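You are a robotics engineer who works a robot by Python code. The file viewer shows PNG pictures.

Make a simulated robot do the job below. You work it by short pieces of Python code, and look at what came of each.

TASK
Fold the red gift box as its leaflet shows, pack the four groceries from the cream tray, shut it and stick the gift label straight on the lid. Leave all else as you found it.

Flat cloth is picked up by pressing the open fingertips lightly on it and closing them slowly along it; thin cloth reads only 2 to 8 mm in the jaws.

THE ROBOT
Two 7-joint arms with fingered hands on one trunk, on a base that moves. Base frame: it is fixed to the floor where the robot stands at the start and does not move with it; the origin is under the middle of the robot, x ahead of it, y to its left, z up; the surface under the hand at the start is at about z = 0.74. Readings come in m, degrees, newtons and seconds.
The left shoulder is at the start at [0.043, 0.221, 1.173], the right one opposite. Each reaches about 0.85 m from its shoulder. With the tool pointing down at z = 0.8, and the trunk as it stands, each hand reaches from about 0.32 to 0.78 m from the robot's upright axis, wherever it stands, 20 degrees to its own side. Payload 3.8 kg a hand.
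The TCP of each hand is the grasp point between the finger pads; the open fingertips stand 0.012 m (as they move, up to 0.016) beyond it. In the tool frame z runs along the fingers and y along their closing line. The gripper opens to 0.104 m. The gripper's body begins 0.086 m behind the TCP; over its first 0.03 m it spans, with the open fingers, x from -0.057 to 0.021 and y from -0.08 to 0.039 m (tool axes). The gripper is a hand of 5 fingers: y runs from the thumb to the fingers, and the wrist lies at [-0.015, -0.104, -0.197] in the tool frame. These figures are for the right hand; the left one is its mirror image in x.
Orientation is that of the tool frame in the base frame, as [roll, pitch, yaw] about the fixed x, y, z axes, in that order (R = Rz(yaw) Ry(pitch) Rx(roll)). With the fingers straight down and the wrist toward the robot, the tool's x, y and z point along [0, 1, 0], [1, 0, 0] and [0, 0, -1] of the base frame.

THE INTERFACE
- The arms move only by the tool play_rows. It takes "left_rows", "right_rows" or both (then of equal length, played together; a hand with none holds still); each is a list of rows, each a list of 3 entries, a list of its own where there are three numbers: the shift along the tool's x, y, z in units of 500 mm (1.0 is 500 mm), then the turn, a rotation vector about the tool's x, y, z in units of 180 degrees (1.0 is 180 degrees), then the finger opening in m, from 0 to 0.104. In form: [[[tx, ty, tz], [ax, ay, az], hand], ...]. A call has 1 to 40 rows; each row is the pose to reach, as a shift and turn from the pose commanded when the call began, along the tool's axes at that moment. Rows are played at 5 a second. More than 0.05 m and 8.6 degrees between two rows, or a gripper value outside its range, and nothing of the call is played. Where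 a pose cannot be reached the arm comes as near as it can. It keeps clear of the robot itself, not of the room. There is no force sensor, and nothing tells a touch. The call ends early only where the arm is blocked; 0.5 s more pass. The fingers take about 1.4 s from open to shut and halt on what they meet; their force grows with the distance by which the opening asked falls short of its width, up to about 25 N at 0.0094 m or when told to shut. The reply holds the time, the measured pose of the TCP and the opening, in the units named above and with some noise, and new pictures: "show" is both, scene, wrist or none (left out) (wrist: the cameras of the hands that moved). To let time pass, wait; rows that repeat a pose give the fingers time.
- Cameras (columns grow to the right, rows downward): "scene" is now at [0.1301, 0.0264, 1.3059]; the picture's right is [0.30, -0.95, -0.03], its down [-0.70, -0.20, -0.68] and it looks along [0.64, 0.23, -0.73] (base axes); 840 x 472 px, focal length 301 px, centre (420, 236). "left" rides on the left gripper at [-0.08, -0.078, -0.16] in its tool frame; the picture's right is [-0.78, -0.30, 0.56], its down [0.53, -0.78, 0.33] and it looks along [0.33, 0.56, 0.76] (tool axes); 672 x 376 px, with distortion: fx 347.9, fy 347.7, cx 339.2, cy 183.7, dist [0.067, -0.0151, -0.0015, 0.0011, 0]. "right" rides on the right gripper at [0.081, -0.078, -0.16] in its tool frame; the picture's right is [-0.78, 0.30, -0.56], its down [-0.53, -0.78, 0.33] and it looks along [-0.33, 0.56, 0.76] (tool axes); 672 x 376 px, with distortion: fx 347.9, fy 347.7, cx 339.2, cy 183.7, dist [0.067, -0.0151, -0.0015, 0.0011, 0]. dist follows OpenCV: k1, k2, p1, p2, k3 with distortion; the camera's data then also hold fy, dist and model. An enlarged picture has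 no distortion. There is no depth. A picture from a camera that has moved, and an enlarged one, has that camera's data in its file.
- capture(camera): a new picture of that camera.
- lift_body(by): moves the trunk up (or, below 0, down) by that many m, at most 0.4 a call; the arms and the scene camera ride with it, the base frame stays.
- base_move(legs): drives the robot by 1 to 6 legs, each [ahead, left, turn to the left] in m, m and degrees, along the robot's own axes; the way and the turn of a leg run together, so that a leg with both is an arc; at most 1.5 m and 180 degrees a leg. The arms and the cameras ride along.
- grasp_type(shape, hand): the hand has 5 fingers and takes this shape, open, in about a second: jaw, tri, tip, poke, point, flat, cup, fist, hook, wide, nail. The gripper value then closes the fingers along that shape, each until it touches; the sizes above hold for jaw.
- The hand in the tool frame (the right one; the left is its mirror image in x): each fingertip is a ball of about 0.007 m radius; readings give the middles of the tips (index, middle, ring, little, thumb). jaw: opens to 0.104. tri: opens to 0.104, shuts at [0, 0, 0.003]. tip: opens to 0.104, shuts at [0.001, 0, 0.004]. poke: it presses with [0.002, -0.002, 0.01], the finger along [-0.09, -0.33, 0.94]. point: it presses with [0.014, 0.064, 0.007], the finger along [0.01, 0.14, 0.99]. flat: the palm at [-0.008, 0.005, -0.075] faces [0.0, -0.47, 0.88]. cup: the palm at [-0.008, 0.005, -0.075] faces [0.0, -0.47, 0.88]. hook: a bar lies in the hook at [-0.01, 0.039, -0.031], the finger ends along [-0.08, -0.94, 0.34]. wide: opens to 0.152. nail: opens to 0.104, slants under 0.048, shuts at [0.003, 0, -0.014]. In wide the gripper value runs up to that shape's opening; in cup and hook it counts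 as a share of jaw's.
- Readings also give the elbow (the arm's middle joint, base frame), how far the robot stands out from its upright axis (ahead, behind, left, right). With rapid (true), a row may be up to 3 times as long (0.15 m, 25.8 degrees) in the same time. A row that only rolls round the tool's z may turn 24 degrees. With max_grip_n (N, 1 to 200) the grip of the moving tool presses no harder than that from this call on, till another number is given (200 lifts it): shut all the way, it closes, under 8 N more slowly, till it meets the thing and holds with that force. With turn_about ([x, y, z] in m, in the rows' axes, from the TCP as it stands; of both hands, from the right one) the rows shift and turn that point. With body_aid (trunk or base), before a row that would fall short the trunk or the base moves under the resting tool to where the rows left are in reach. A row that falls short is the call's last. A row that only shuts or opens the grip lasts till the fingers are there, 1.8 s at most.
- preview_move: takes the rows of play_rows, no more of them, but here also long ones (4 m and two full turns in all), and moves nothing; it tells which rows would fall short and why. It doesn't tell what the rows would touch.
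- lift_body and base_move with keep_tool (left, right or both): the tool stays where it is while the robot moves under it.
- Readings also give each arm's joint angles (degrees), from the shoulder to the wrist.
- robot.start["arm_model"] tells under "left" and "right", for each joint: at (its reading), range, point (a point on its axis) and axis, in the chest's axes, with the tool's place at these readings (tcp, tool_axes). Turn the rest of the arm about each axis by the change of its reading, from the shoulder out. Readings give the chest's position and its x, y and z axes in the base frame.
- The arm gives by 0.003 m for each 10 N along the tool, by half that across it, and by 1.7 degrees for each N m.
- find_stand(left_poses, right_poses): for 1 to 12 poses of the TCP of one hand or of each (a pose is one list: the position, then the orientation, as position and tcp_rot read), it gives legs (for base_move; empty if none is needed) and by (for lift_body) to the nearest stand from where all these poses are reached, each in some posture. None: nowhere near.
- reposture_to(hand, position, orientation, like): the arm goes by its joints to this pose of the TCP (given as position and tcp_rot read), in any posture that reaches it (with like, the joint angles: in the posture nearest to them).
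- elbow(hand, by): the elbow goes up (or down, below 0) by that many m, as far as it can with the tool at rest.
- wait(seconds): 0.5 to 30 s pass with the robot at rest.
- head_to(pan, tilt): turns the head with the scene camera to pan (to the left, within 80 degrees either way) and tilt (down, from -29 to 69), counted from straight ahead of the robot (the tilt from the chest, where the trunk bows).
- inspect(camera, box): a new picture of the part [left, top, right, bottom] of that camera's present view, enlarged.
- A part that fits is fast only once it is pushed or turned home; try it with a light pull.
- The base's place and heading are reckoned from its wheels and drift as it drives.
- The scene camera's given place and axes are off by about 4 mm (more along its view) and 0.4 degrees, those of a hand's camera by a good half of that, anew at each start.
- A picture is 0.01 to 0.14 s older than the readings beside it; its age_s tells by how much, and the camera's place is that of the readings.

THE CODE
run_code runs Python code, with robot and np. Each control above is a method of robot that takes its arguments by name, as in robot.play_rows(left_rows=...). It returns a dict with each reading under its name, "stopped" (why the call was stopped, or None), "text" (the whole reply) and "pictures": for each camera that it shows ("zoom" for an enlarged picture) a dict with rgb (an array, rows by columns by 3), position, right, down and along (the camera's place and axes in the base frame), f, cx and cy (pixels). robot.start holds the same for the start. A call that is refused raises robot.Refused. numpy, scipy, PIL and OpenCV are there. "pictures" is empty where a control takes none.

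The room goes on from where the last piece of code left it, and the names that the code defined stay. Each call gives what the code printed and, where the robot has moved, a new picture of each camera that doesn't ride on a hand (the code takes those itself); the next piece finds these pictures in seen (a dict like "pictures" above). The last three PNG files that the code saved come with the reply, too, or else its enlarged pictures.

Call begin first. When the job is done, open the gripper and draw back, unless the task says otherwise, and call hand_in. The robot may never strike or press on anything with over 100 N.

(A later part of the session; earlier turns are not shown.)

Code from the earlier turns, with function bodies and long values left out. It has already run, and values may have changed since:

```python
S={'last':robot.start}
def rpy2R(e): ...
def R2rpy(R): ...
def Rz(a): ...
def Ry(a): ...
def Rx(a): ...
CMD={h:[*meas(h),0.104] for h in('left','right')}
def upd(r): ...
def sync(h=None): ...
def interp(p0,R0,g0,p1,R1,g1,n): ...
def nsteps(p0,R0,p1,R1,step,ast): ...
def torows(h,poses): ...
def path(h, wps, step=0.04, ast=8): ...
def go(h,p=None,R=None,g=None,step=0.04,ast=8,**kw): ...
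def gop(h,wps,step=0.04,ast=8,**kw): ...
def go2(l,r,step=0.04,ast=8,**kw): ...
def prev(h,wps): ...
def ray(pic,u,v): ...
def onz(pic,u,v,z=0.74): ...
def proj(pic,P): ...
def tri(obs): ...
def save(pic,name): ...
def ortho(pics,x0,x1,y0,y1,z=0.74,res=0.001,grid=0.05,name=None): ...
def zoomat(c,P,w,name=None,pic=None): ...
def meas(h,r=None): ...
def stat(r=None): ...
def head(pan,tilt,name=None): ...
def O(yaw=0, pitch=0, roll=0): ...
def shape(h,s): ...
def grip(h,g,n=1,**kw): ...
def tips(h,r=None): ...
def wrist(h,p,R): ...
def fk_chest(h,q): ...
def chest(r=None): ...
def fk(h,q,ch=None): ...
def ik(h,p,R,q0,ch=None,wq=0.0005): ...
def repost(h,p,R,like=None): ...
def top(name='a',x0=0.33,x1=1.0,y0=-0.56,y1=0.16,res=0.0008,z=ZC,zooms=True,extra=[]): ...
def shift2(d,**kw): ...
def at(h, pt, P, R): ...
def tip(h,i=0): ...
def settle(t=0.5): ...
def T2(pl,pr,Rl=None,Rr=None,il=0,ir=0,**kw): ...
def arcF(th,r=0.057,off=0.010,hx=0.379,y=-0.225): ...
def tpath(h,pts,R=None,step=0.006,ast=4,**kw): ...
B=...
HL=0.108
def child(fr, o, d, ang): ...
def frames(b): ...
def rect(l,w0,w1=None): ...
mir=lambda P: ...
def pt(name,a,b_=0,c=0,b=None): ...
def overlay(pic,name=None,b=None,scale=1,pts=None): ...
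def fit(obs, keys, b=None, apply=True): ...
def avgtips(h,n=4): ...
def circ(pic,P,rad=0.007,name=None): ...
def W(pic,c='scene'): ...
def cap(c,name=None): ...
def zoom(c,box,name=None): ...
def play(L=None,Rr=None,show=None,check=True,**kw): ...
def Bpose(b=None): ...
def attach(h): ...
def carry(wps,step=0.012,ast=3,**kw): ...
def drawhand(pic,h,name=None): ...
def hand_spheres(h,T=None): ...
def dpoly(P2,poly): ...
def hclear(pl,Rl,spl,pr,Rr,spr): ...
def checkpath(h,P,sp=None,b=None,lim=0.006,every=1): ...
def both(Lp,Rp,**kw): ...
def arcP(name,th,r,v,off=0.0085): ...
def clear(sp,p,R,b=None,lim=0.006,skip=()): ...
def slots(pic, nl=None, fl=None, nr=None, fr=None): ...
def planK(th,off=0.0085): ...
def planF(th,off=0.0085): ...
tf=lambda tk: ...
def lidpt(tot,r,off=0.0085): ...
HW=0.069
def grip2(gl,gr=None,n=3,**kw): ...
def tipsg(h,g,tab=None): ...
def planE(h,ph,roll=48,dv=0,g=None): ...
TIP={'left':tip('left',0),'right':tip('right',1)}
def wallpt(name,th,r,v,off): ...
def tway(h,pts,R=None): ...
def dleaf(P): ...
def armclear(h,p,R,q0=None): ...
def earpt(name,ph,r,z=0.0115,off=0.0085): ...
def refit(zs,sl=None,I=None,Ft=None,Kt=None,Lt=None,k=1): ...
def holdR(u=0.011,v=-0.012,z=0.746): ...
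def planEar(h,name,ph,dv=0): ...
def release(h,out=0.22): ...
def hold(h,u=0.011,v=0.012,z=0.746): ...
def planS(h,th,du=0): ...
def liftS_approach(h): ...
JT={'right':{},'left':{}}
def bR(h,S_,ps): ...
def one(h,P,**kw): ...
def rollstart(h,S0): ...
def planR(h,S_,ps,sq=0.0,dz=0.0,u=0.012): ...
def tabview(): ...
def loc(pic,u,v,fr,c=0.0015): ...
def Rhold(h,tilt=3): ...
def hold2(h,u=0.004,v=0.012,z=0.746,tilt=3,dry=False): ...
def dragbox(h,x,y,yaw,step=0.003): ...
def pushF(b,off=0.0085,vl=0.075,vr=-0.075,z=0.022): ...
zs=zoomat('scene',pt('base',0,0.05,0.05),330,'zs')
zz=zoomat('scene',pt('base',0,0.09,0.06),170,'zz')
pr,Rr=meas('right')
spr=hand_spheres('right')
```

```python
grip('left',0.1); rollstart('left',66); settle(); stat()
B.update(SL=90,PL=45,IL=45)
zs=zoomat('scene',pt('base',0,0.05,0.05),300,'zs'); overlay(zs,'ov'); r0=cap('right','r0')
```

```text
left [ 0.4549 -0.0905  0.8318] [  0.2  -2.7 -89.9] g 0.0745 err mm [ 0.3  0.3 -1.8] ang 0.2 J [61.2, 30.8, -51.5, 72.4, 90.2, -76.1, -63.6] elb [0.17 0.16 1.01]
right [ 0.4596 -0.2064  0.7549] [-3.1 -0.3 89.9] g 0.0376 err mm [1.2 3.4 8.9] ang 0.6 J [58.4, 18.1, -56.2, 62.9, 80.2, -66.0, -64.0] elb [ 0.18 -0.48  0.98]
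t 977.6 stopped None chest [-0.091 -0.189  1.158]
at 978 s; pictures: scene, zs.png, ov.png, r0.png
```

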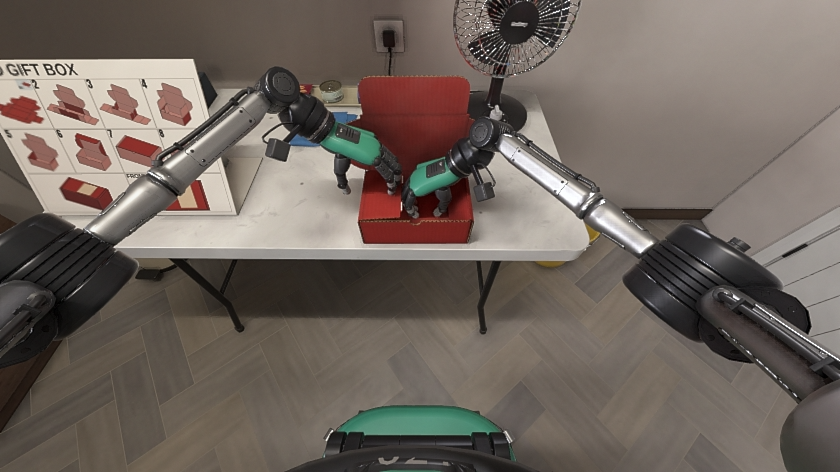

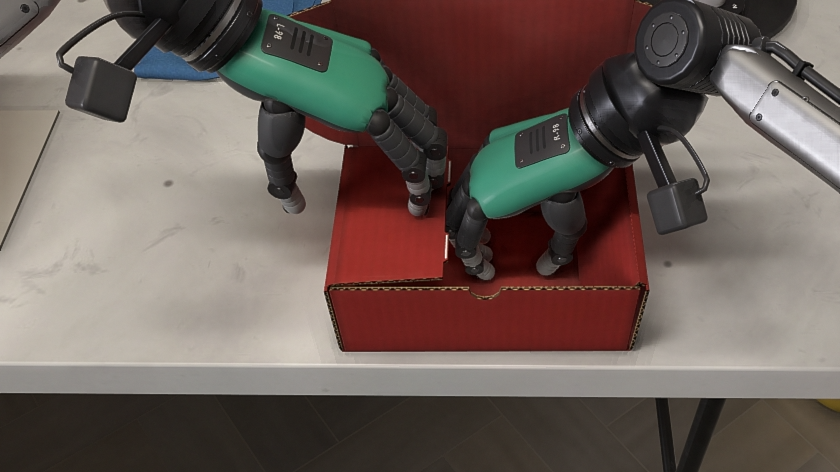

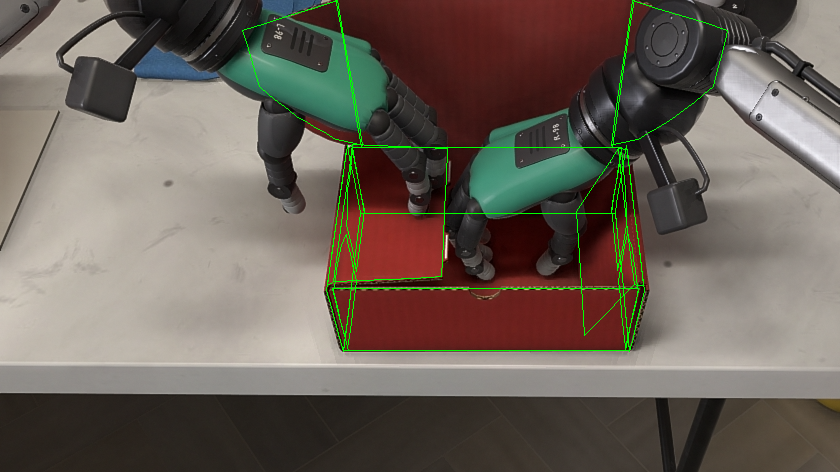

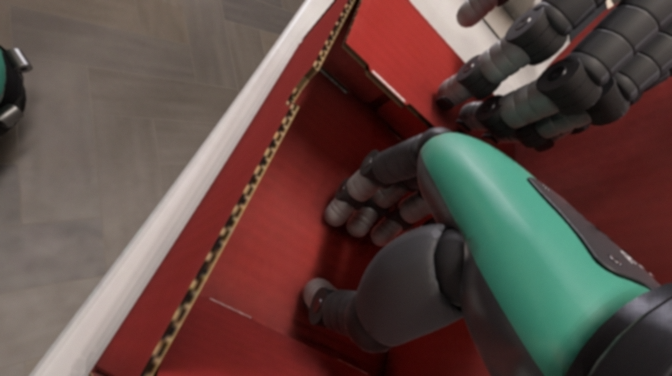

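```python
one('left',[planR('left',90,ps) for ps in np.arange(94,131,4)]); settle(); stat()
B.update(SL=90,PL=65,IL=65)
zs=zoomat('scene',pt('base',0,0.05,0.05),300,'zs'); overlay(zs,'ov'); zl=zoomat('left',pt('base',-0.066,0.1,0.07),112,'zl')
```

```text
left [ 0.4553 -0.095   0.7954] [  0.3   0.3 -90.5] g 0.0376 err mm [ 0.6  0.5 -1.9] ang 0.7 J [60.2, 28.1, -53.7, 68.7, 86.9, -74.2, -65.3] elb [0.17 0.15 1.  ]
right [ 0.4595 -0.2067  0.7549] [-3.1 -0.2 89.9] g 0.0379 err mm [1.2 3.1 8.9] ang 0.5 J [58.4, 18.1, -56.2, 63.0, 80.2, -66.0, -64.0] elb [ 0.18 -0.48  0.98]
t 980.7 stopped None chest [-0.091 -0.189  1.158]
at 981 s; pictures: scene, zs.png, ov.png, zl.png
```

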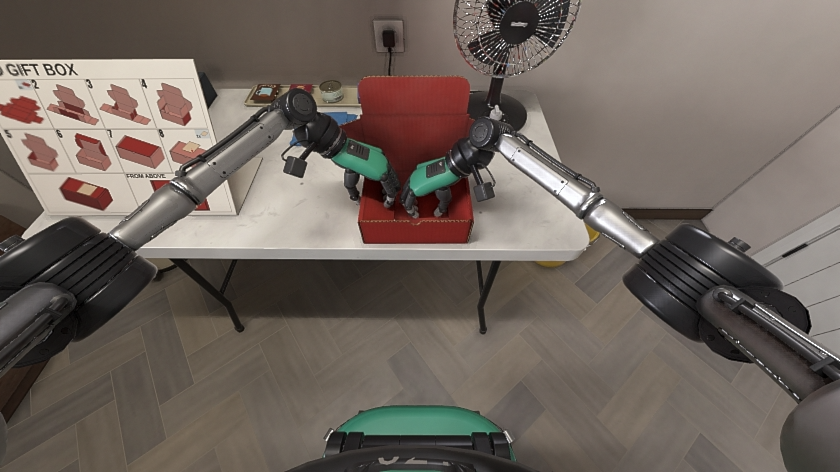

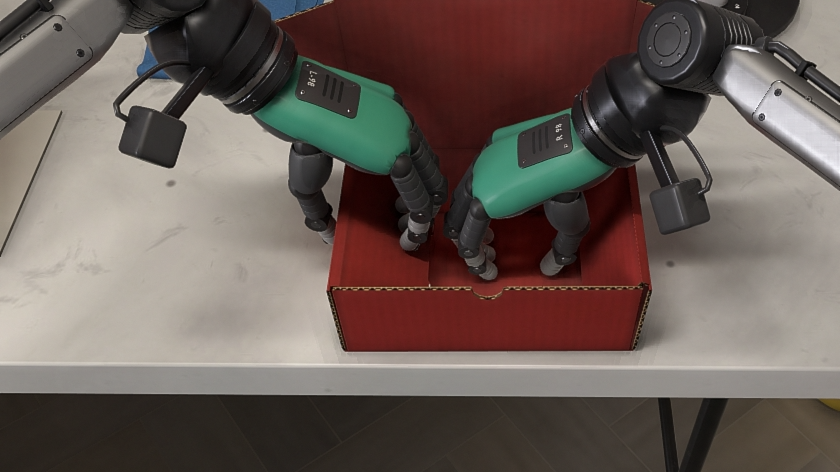

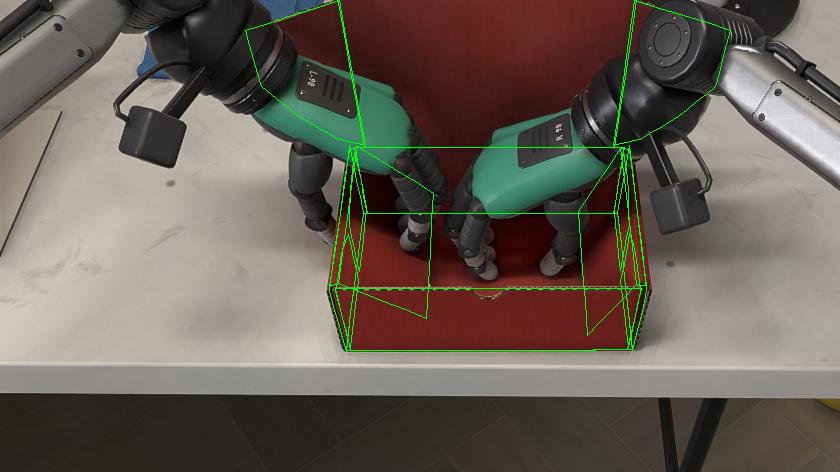

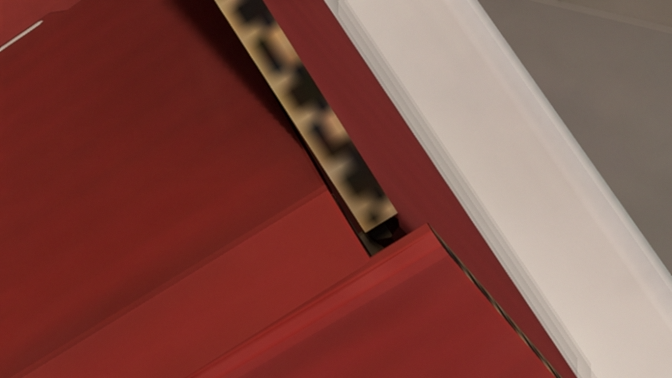

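```python
p=CMD['right'][0].copy(); go('right',[p[0],p[1]-0.002,0.768],step=0.008)
gop('right',[(pt('base',-0.012,-0.028,0.035),),(pt('base',-0.018,-0.035,0.115),),(pt('base',-0.03,-0.13,0.125),)],step=0.02); settle()
shape('right','point'); settle(); sync('right'); TIP['right']=tip('right'); spr=hand_spheres('right')
zs=zoomat('scene',pt('base',0,0.05,0.05),300,'zs'); overlay(zs,'ov')
pl,Rl=meas('left'); spl=hand_spheres('left')
for yaw,pit in ((55,-6),(55,0),(65,0),(45,0)):
    R=O(yaw,pit); p=at('right',TIP['right'],pt('base',-0.047,0.101,0.08),R); print(yaw,pit,hclear(pl,Rl,spl,p,R,spr),clear(spr,p,R,lim=0.008), robot.preview_move(right_rows=torows('right',path('right',[(p+[0,0,0.02],R),(p,R)])))['text'][:60])
```

```text
point 0.0001 [[0.013, 0.0628, 0.0016], [-0.01, -0.0083, -0.0515], [-0.0262, -0.0092, -0.0587], [-0.0379, -0.01, -0.062], [0.0191, 0.0328, -0.0264]]
55 -6 (0, 'index', 'ring') ['FL:indexTip 3', 'SL:indexTip -0', 'PL:indexTip -6', 'IL:indexTip -7'] every row is in reach
right fingertips at the last pose, as 
55 0 (2, 'index', 'ring') ['FL:indexTip 3', 'SL:indexTip -0', 'PL:indexTip -6', 'IL:indexTip -7'] every row is in reach
right fingertips at the last pose, as 
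65 0 (-5, 'index', 'ring') ['FL:indexTip 3', 'SL:indexTip -0', 'PL:indexTip -6', 'IL:indexTip -7'] every row is in reach
right fingertips at the last pose, as 
45 0 (10, 'index', 'ring') ['FL:indexTip 3', 'SL:indexTip -0', 'PL:indexTip -6', 'IL:indexTip -7'] every row is in reach
right fingertips at the last pose, as
at 987 s; pictures: scene, zs.png, ov.png
```

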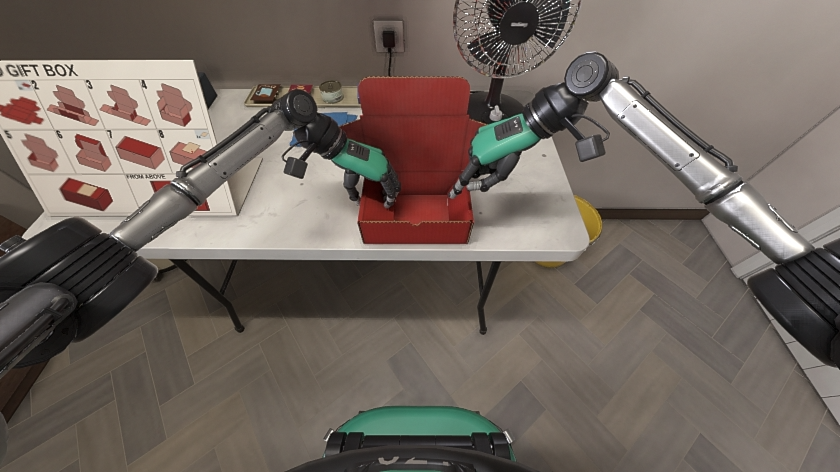

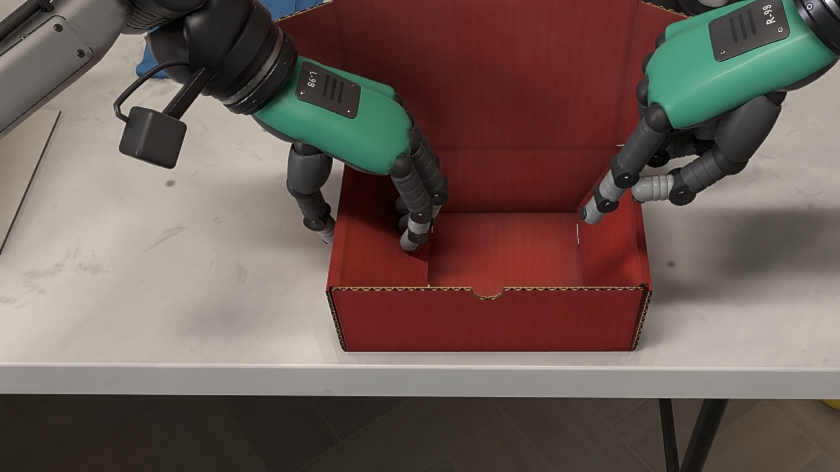

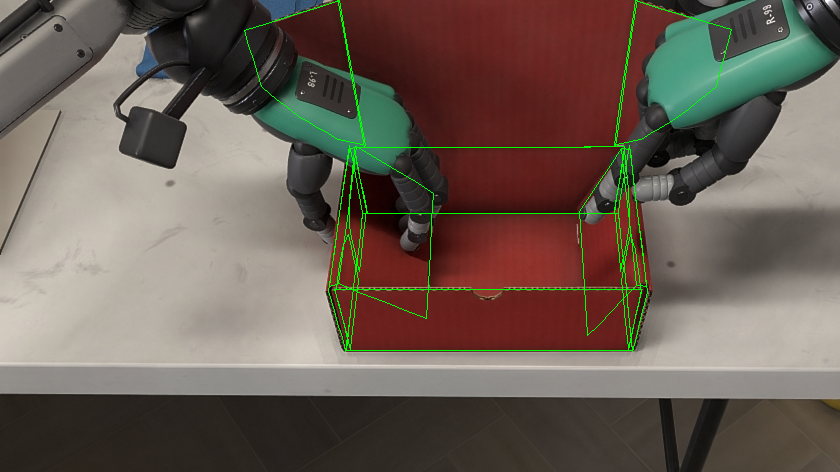

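```python
Rt=O(38,-3)
w=tway('right',[(pt('base',-0.09,-0.04,0.125),O(60,0)),(pt('base',-0.09,0.09,0.11),Rt),pt('base',-0.05,0.101,0.098)])
P=path('right',w,0.01,3); checkpath('right',P,spr,lim=0.006)
print(min(hclear(pl,Rl,spl,p,R,spr) for p,R,g in P))
gop('right',w,step=0.02); settle(); sync('right'); TIP['right']=tip('right')
tpath('right',[(pt('base',-0.05,0.101,0.091),Rt)]); settle(); stat()
print(tips('right')[0]-pt('base',0,0,0))
zl=zoomat('left',pt('base',-0.055,0.1,0.08),112,'zl'); zr=zoomat('right',pt('base',-0.055,0.1,0.08),112,'zr');  zs=zoomat('scene',pt('base',-0.05,0.1,0.08),140,'zs')
```

```text
(24, 'palm', 'ring')
left [ 0.4562 -0.0951  0.7938] [  0.2   0.  -90.4] g 0.0399 err mm [ 1.5  0.4 -3.5] ang 0.5 J [60.2, 28.1, -53.7, 68.6, 87.0, -74.2, -65.4] elb [0.17 0.15 1.  ]
right [ 0.3666 -0.1272  0.8388] [-0.1  3.2 38.1] g 0.0001 err mm [0.7 0.2 0.6] ang 0.2 J [53.0, 19.6, -61.5, 104.9, 33.8, -77.8, 29.4] elb [ 0.16 -0.48  0.96]
t 992.8 stopped None chest [-0.089 -0.19   1.157]
[-0.0495  0.1012  0.0914]
at 993 s; pictures: scene, zl.png, zr.png, zs.png
```

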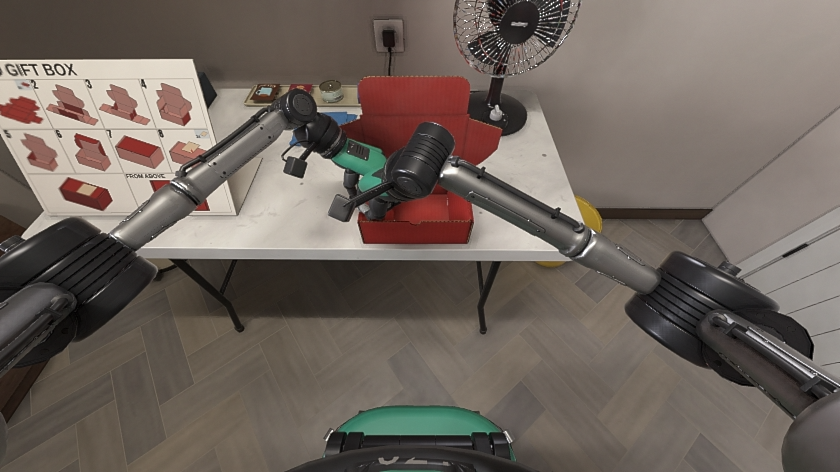

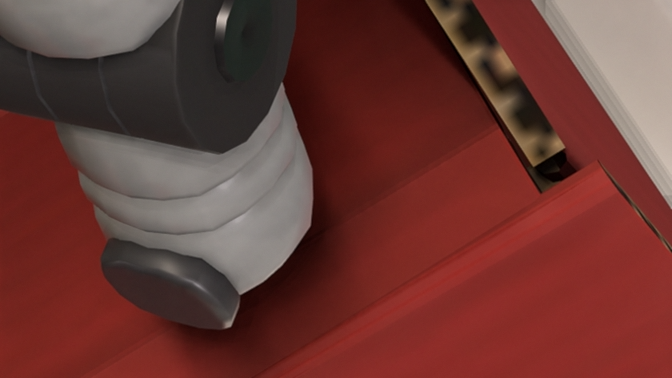

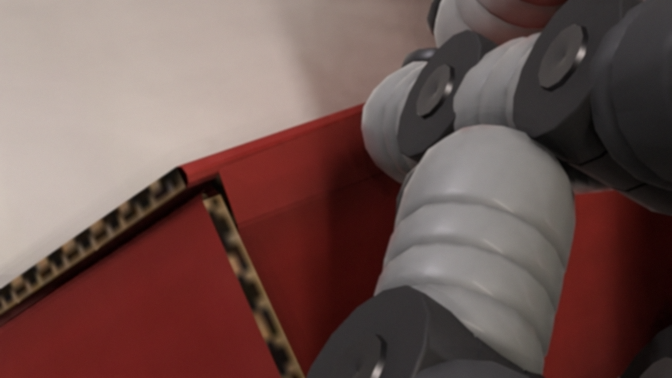

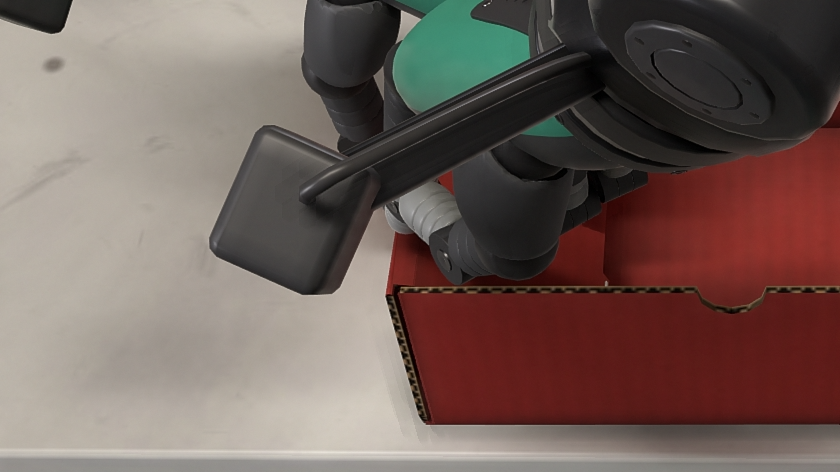

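```python
t=tips('right')[0]
overlay(zl,'ov1',pts=np.array([t,t-[0,0,0.007]])); overlay(zr,'ov2',pts=np.array([t,t-[0,0,0.007]]))
```

```text
at 993 s; pictures: ov1.png, ov2.png
```

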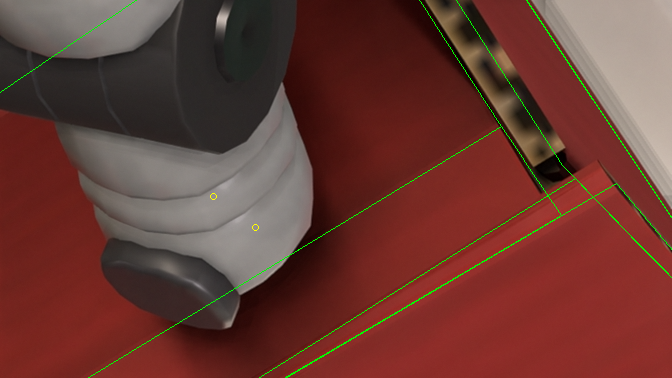

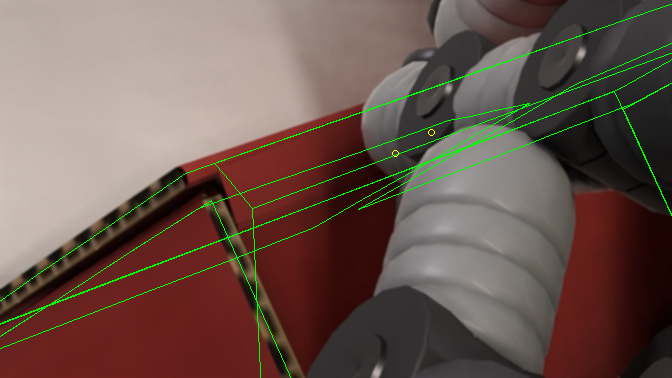

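```python
ims=[]
for z in (0.085,0.080,0.075,0.071):
    tpath('right',[(pt('base',-0.05,0.101,z),Rt)],step=0.002); settle(1)
    p,R=meas('right'); print(z,np.round(tips('right')[0]-pt('base',0,0,0),4),'arm err',np.round((p-CMD['right'][0])*1000,1),S['last']['right_fingertips'][0],S['last']['left_grip_width'])
    ims.append(zoomat('left',pt('base',-0.05,0.085,0.07),170)['rgb'])
save(np.vstack([np.hstack(ims[:2]),np.hstack(ims[2:])]),'m')
```

```text
0.085 [-0.0507  0.1011  0.0855] arm err [-0.6  0.1  0.7] [0.0131, 0.059, 0.0021] 0.0399
0.08 [-0.0481  0.1041  0.0828] arm err [-0.6 -0.1  1.1] [0.0138, 0.063, 0.0001] 0.0399
0.075 [-0.0475  0.1051  0.0818] arm err [-0.1  1.   4.4] [0.0138, 0.063, 0.0001] 0.0399
0.071 [-0.0479  0.1065  0.0804] arm err [-0.7  2.2  6.2] [0.0139, 0.0632, 0.0001] 0.0401
at 1000 s; pictures: scene, m.png
```

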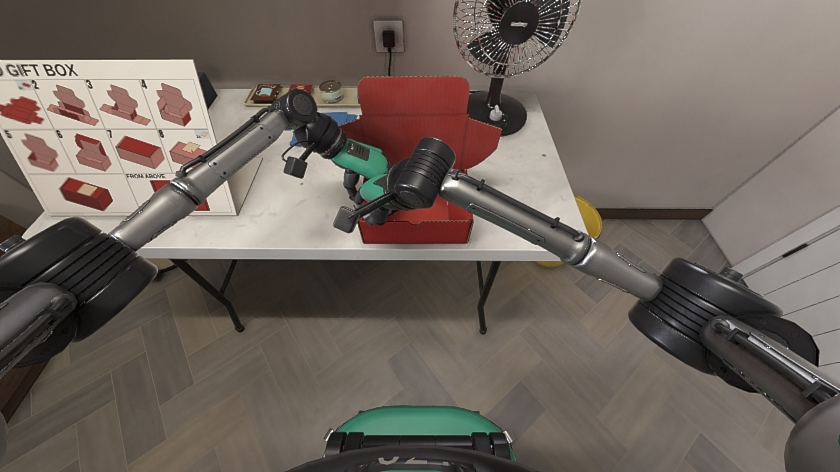

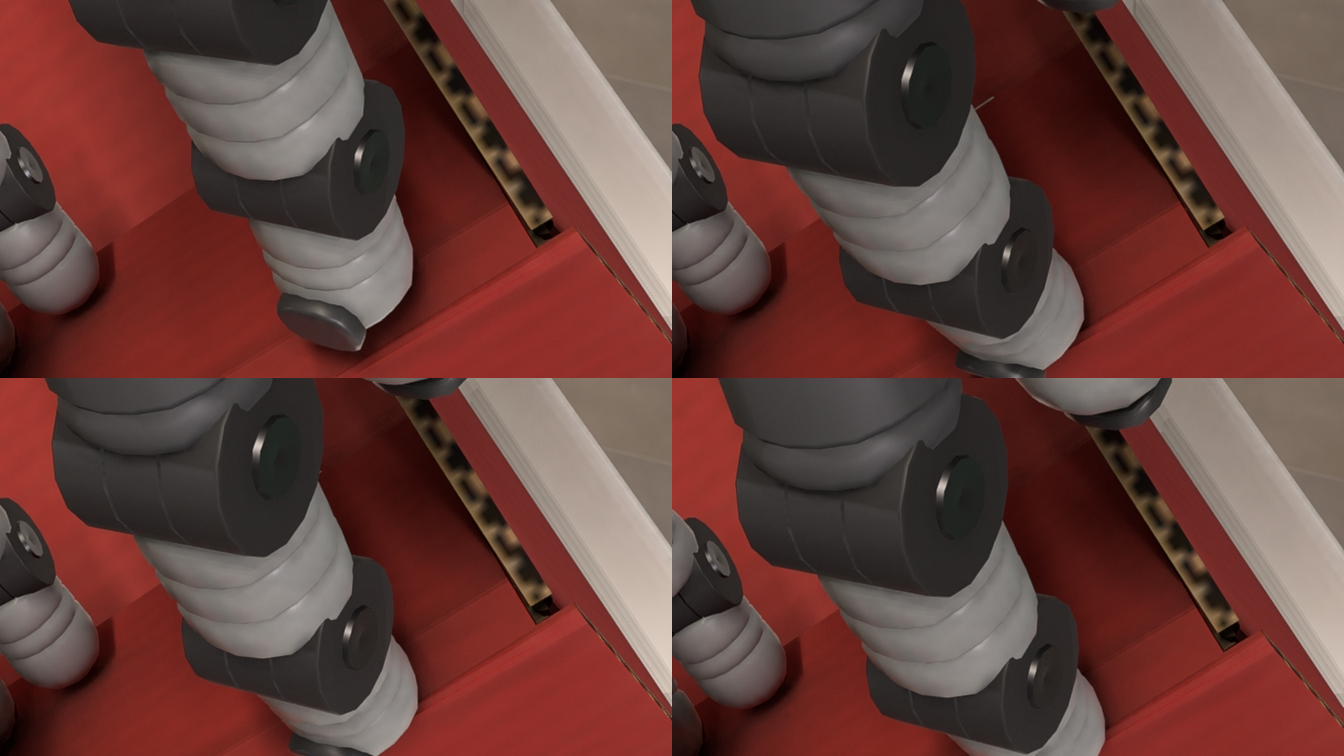

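```python
tpath('right',[(pt('base',-0.05,0.101,0.092),Rt)],step=0.004); settle()
TIP['right']=np.array([0.0138,0.063,0.0001]); ims=[]
tpath('right',[(pt('base',-0.05,0.1015,0.091),Rt)],step=0.004); settle()
for z,v in ((0.085,0.1015),(0.081,0.1005),(0.076,0.0995),(0.072,0.0985)):
    tpath('right',[(pt('base',-0.05,v,z),Rt)],step=0.002); settle(1)
    p,R=meas('right'); print(z,np.round(tips('right')[0]-pt('base',0,0,0),4),'arm err',np.round((p-CMD['right'][0])*1000,1),S['last']['right_fingertips'][0],S['last']['left_grip_width'])
    ims.append(zoomat('left',pt('base',-0.05,0.09,0.07),170)['rgb'])
save(np.vstack([np.hstack(ims[:2]),np.hstack(ims[2:])]),'m')
```

```text
0.085 [-0.0513  0.1009  0.0844] arm err [-0.   0.2  0.2] [0.0138, 0.0616, 0.0007] 0.0401
0.081 [-0.0516  0.1002  0.0811] arm err [-0.4  0.6  0.8] [0.0138, 0.0616, 0.0007] 0.0401
0.076 [-0.0513  0.1007  0.08  ] arm err [-1.2  0.9  2.3] [0.0137, 0.0632, -0.0007] 0.0401
0.072 [-0.0517  0.1018  0.0811] arm err [-1.4  2.6  6.4] [0.0141, 0.0633, -0.001] 0.0398
at 1012 s; pictures: scene, m.png
```

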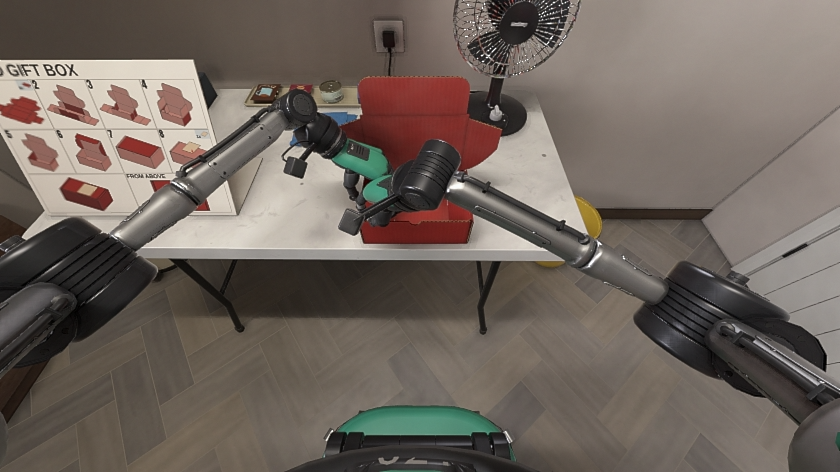

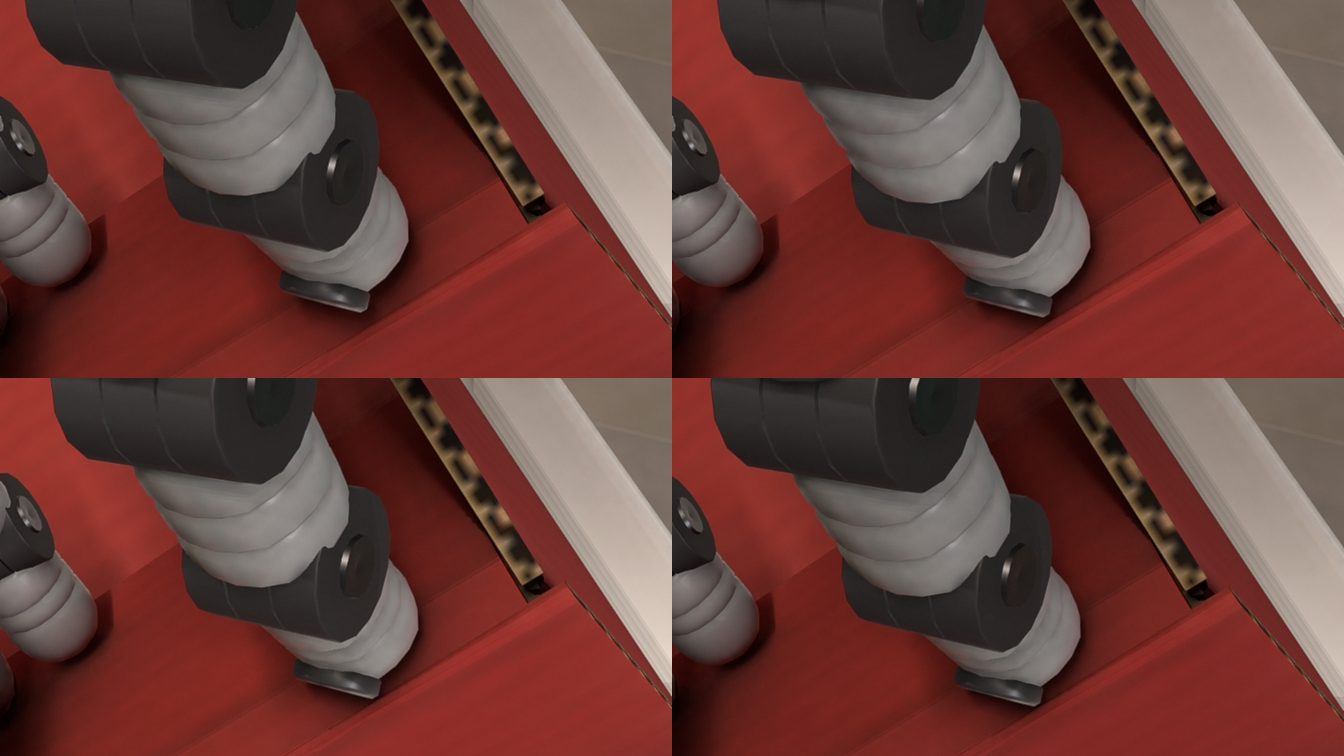

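```python
tpath('right',[(pt('base',-0.05,0.0965,0.068),Rt)],step=0.002); settle(1)
p,R=meas('right'); print(np.round(tips('right')[0]-pt('base',0,0,0),4),'arm err',np.round((p-CMD['right'][0])*1000,1),S['last']['right_fingertips'][0])
zl=zoomat('left',pt('base',-0.06,0.1,0.075),112); zr=zoomat('right',pt('base',-0.06,0.1,0.075),112)
b=dict(B); b.update(PL=100,IL=35)
save(np.vstack([np.hstack([zl['rgb'],zr['rgb']]),np.hstack([np.array(overlay(zl,b=b)),np.array(overlay(zr,b=b))])]),'m')
```

```text
[-0.0503  0.1021  0.0823] arm err [-0.3  4.4 10.4] [0.0141, 0.0639, -0.0015]
at 1014 s; pictures: scene, m.png
```

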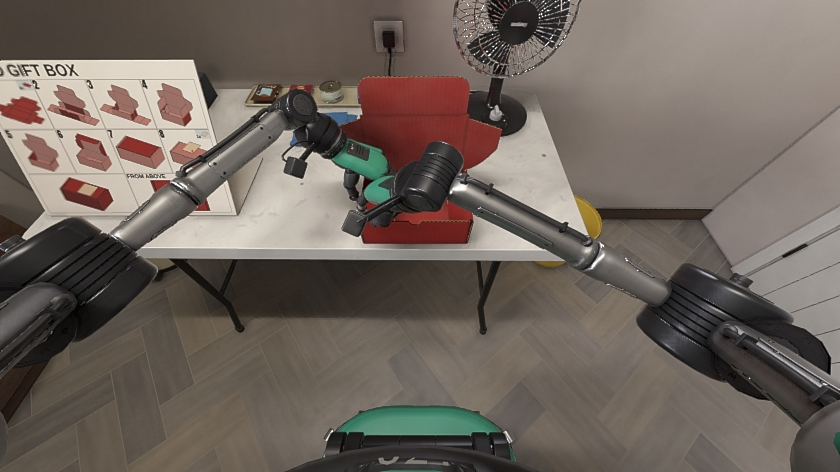

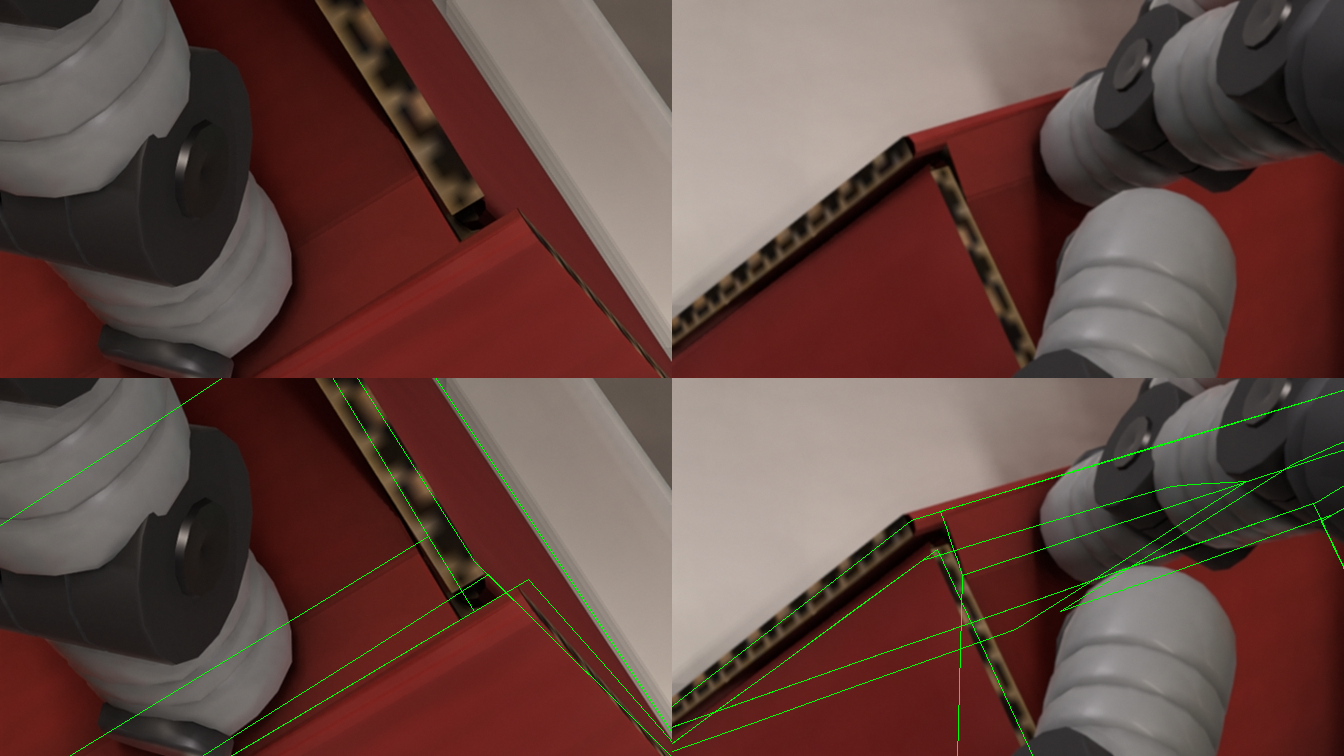

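```python
tpath('right',[(pt('base',-0.05,0.097,0.0695),Rt)],step=0.002); settle(30); settle(30)
tpath('right',[(pt('base',-0.05,0.1005,0.082),Rt),pt('base',-0.05,0.101,0.10)],step=0.003); settle()
zl=zoomat('left',pt('base',-0.06,0.1,0.075),112); zr=zoomat('right',pt('base',-0.06,0.1,0.075),112)
save(np.vstack([np.hstack([zl['rgb'],zr['rgb']]),np.hstack([np.array(overlay(zl,b=b)),np.array(overlay(zr,b=b))])]),'m')
w=tway('right',[(pt('base',-0.085,0.08,0.115),Rt),(pt('base',-0.06,-0.02,0.10),O(75,10))])
P=path('right',w,0.01,3); checkpath('right',P,spr,lim=0.006); gop('right',w,step=0.02); settle()
r0=cap('right','r0'); zs=zoomat('scene',pt('base',0,0.05,0.05),300,'zs')
```

```text
at 1081 s; pictures: scene, m.png, r0.png, zs.png
```

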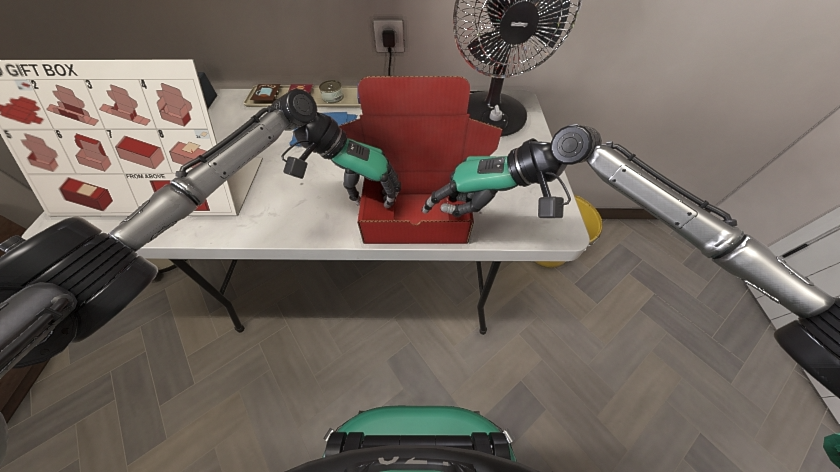

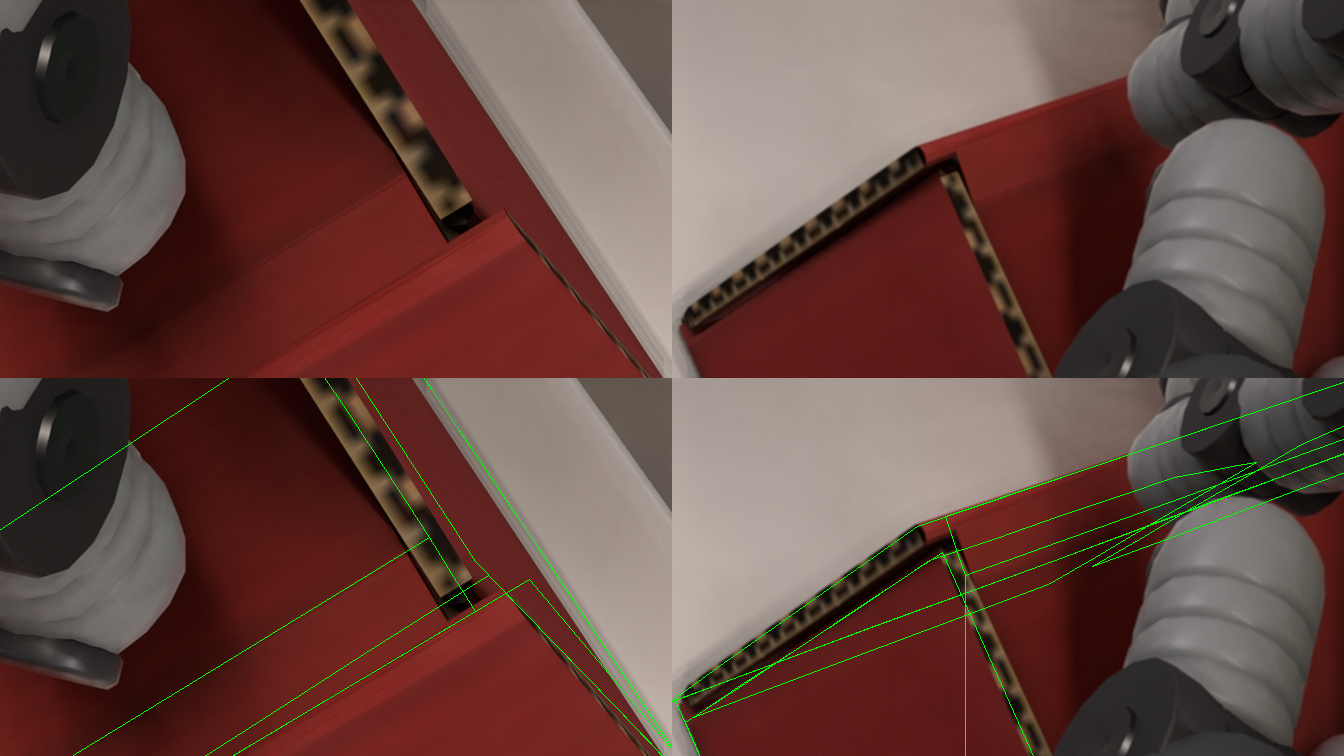

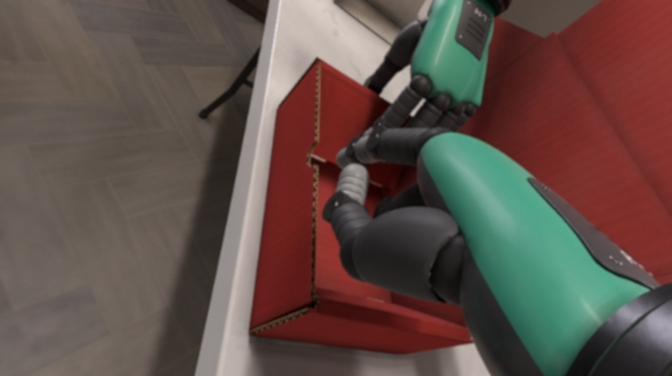

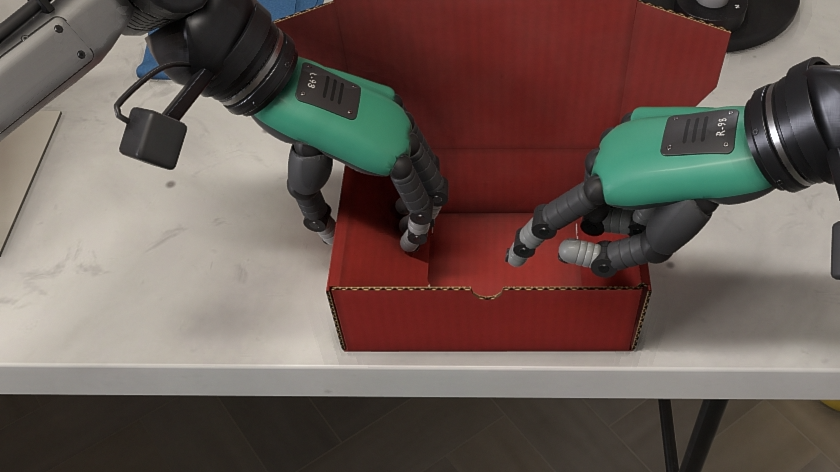

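```python
gop('right',[(np.array([0.385,-0.33,0.875]),O(68,15)),(np.array([0.395,-0.41,0.86]),O(62,20))],step=0.025); settle()
def tabviewL(w=112): return zoomat('right',pt('base',0.02,0.1,0.003),w)['rgb']
def bR(h,S_,ps):
    n='L' if h=='left' else 'R'; b=dict(B); P_=max(ps/2,PSET.get(h,0)); b.update({'S'+n:S_,'P'+n:P_,'I'+n:ps-P_}); return b
PSET={'left':85,'right':80}
ims=[tabviewL()]
for seq in ([135,140,145,150,155],[160,164,168],[171,174,177,180]):
    one('left',[planR('left',90,ps) for ps in seq]); settle(); ims.append(tabviewL()); print(seq[-1],S['last']['left_grip_width'],CMD['left'][2])
save(np.vstack([np.hstack(ims[:2]),np.hstack(ims[2:])]),'m')
zs=zoomat('scene',pt('base',0,0.05,0.05),300,'zs')
```

```text
155 0.0265 0.029244401147834442
168 0.0195 0.018685225917842274
180 0.017 0.009499999999999993
at 1090 s; pictures: scene, m.png, zs.png
```

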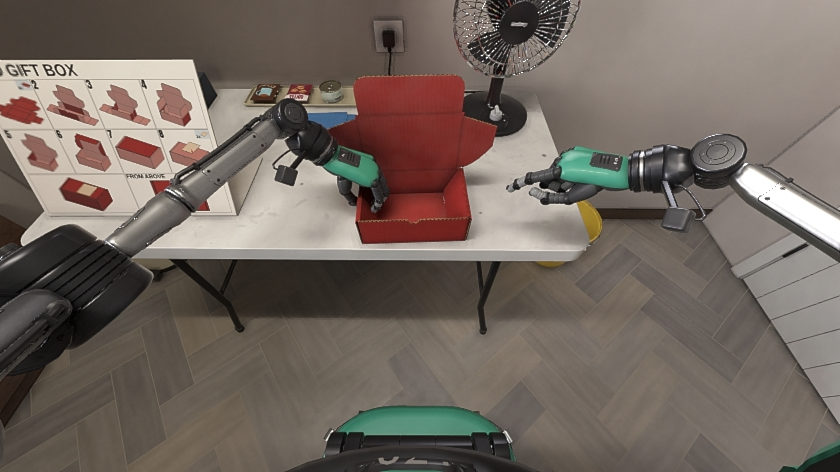

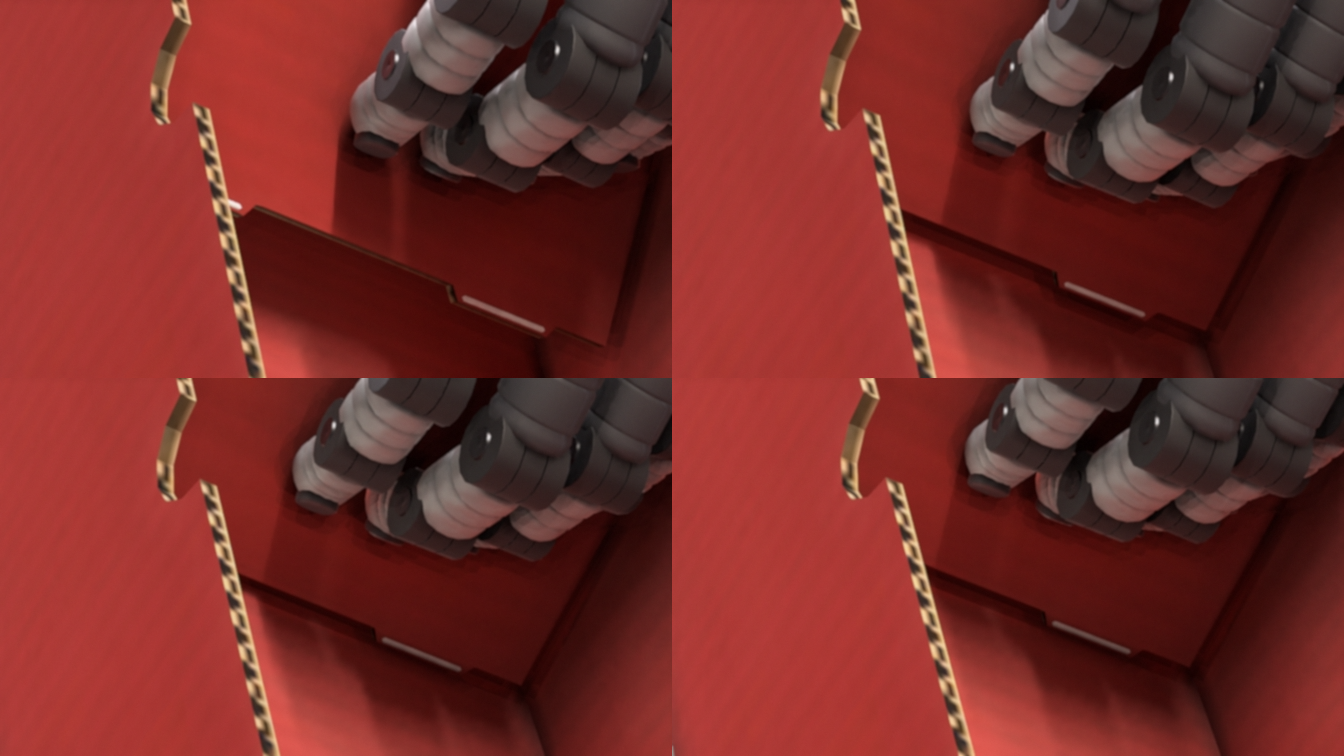

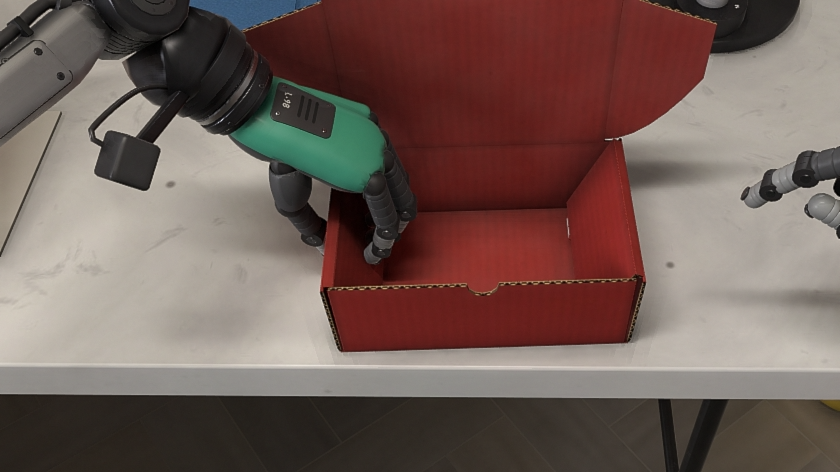

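```python
fit([(zs,341,351,'base',-HW,HL),(zs,629,343,'base',-HW,-HL),(zs,605,139,'K',0.075,-0.097)],['x','y','yaw'])
stat(); print(tips('left')-pt('base',0,0,0))
p,R,g=CMD['left']
grip('left',0.027); settle()
p2=p+[0,0.001,-0.015]; sl=hand_spheres('left'); b=bR('left',90,168); print(clear(sl,p2,R,b,lim=0.006))
print(tabviewL().shape); save(tabviewL(),'m')
```

```text
{'x': 0.4586, 'y': -0.1769, 'yaw': 2.0177} resid mm [1.4 1.1 1.6]
left [ 0.4558 -0.0771  0.7786] [  0.2   0.  -90.5] g 0.017 err mm [ 0.2 -0.6 -2. ] ang 0.6 J [58.6, 29.1, -52.9, 66.8, 87.6, -73.9, -69.0] elb [0.17 0.15 1.  ]
right [ 0.3949 -0.4107  0.8612] [ -0.1 -19.7  62.2] g 0.0002 err mm [-0.1 -0.7  1.2] ang 0.4 J [29.6, 66.8, -32.2, 103.0, 112.1, -46.4, -57.7] elb [ 0.02 -0.67  1.04]
t 1090.4 stopped None chest [-0.09  -0.189  1.159]
[[-0.0076  0.0842  0.0329]
 [ 0.0092  0.0842  0.0334]
 [ 0.0241  0.0843  0.0365]
 [ 0.0397  0.0862  0.0477]
 [-0.0025  0.1146  0.0338]]
['FL:thumbTip 5', 'KL:thumbTip 4', 'SL:thumbTip 0', 'IL:ringTip -2']
(378, 672, 3)
at 1092 s; pictures: scene, m.png
```

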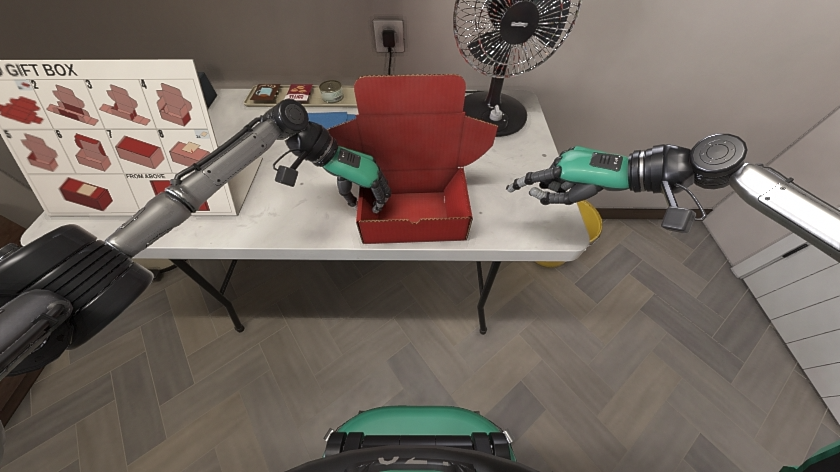

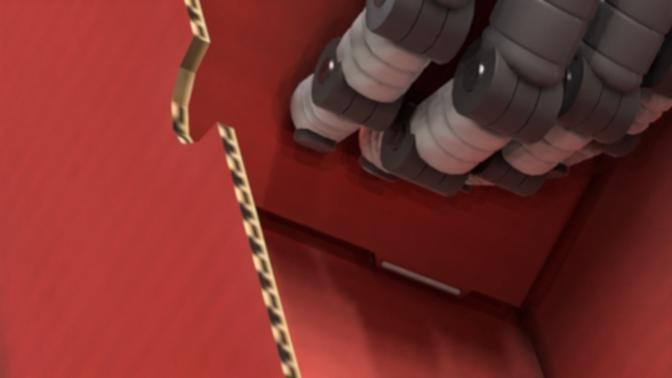

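```python
R=Rz(B['yaw'])@O(-90,0)
p1=pt('base',-0.001,0.0985,0.036); p2=pt('base',-0.001,0.0975,0.020)
gop('left',[(p1,R,0.034),(p2,R,0.036)],step=0.005); settle()
ims=[]
for g,v in ((0.022,0.099),(0.014,0.101),(0.008,0.103),(0.003,0.104)):
    go('left',pt('base',-0.001,v,0.020),R,g,step=0.002); settle(1); print(g,S['last']['left_grip_width'],np.round(tips('left')[:,1]-B['y'],4)); ims.append(tabviewL())
    if S['last']['left_grip_width']<0.0105: break
while len(ims)<4: ims.append(ims[-1]*0)
save(np.vstack([np.hstack(ims[:2]),np.hstack(ims[2:])]),'m')
zs=zoomat('scene',pt('base',0,0.05,0.05),300,'zs')
```

```text
0.022 0.0231 [0.079  0.0792 0.0807 0.0821 0.1138]
0.014 0.0203 [0.084  0.0847 0.0872 0.0884 0.1152]
0.008 0.0137 [0.0901 0.0898 0.0902 0.0908 0.109 ]
0.003 0.0095 [0.0912 0.0916 0.0934 0.095  0.1105]
at 1102 s; pictures: scene, m.png, zs.png
```

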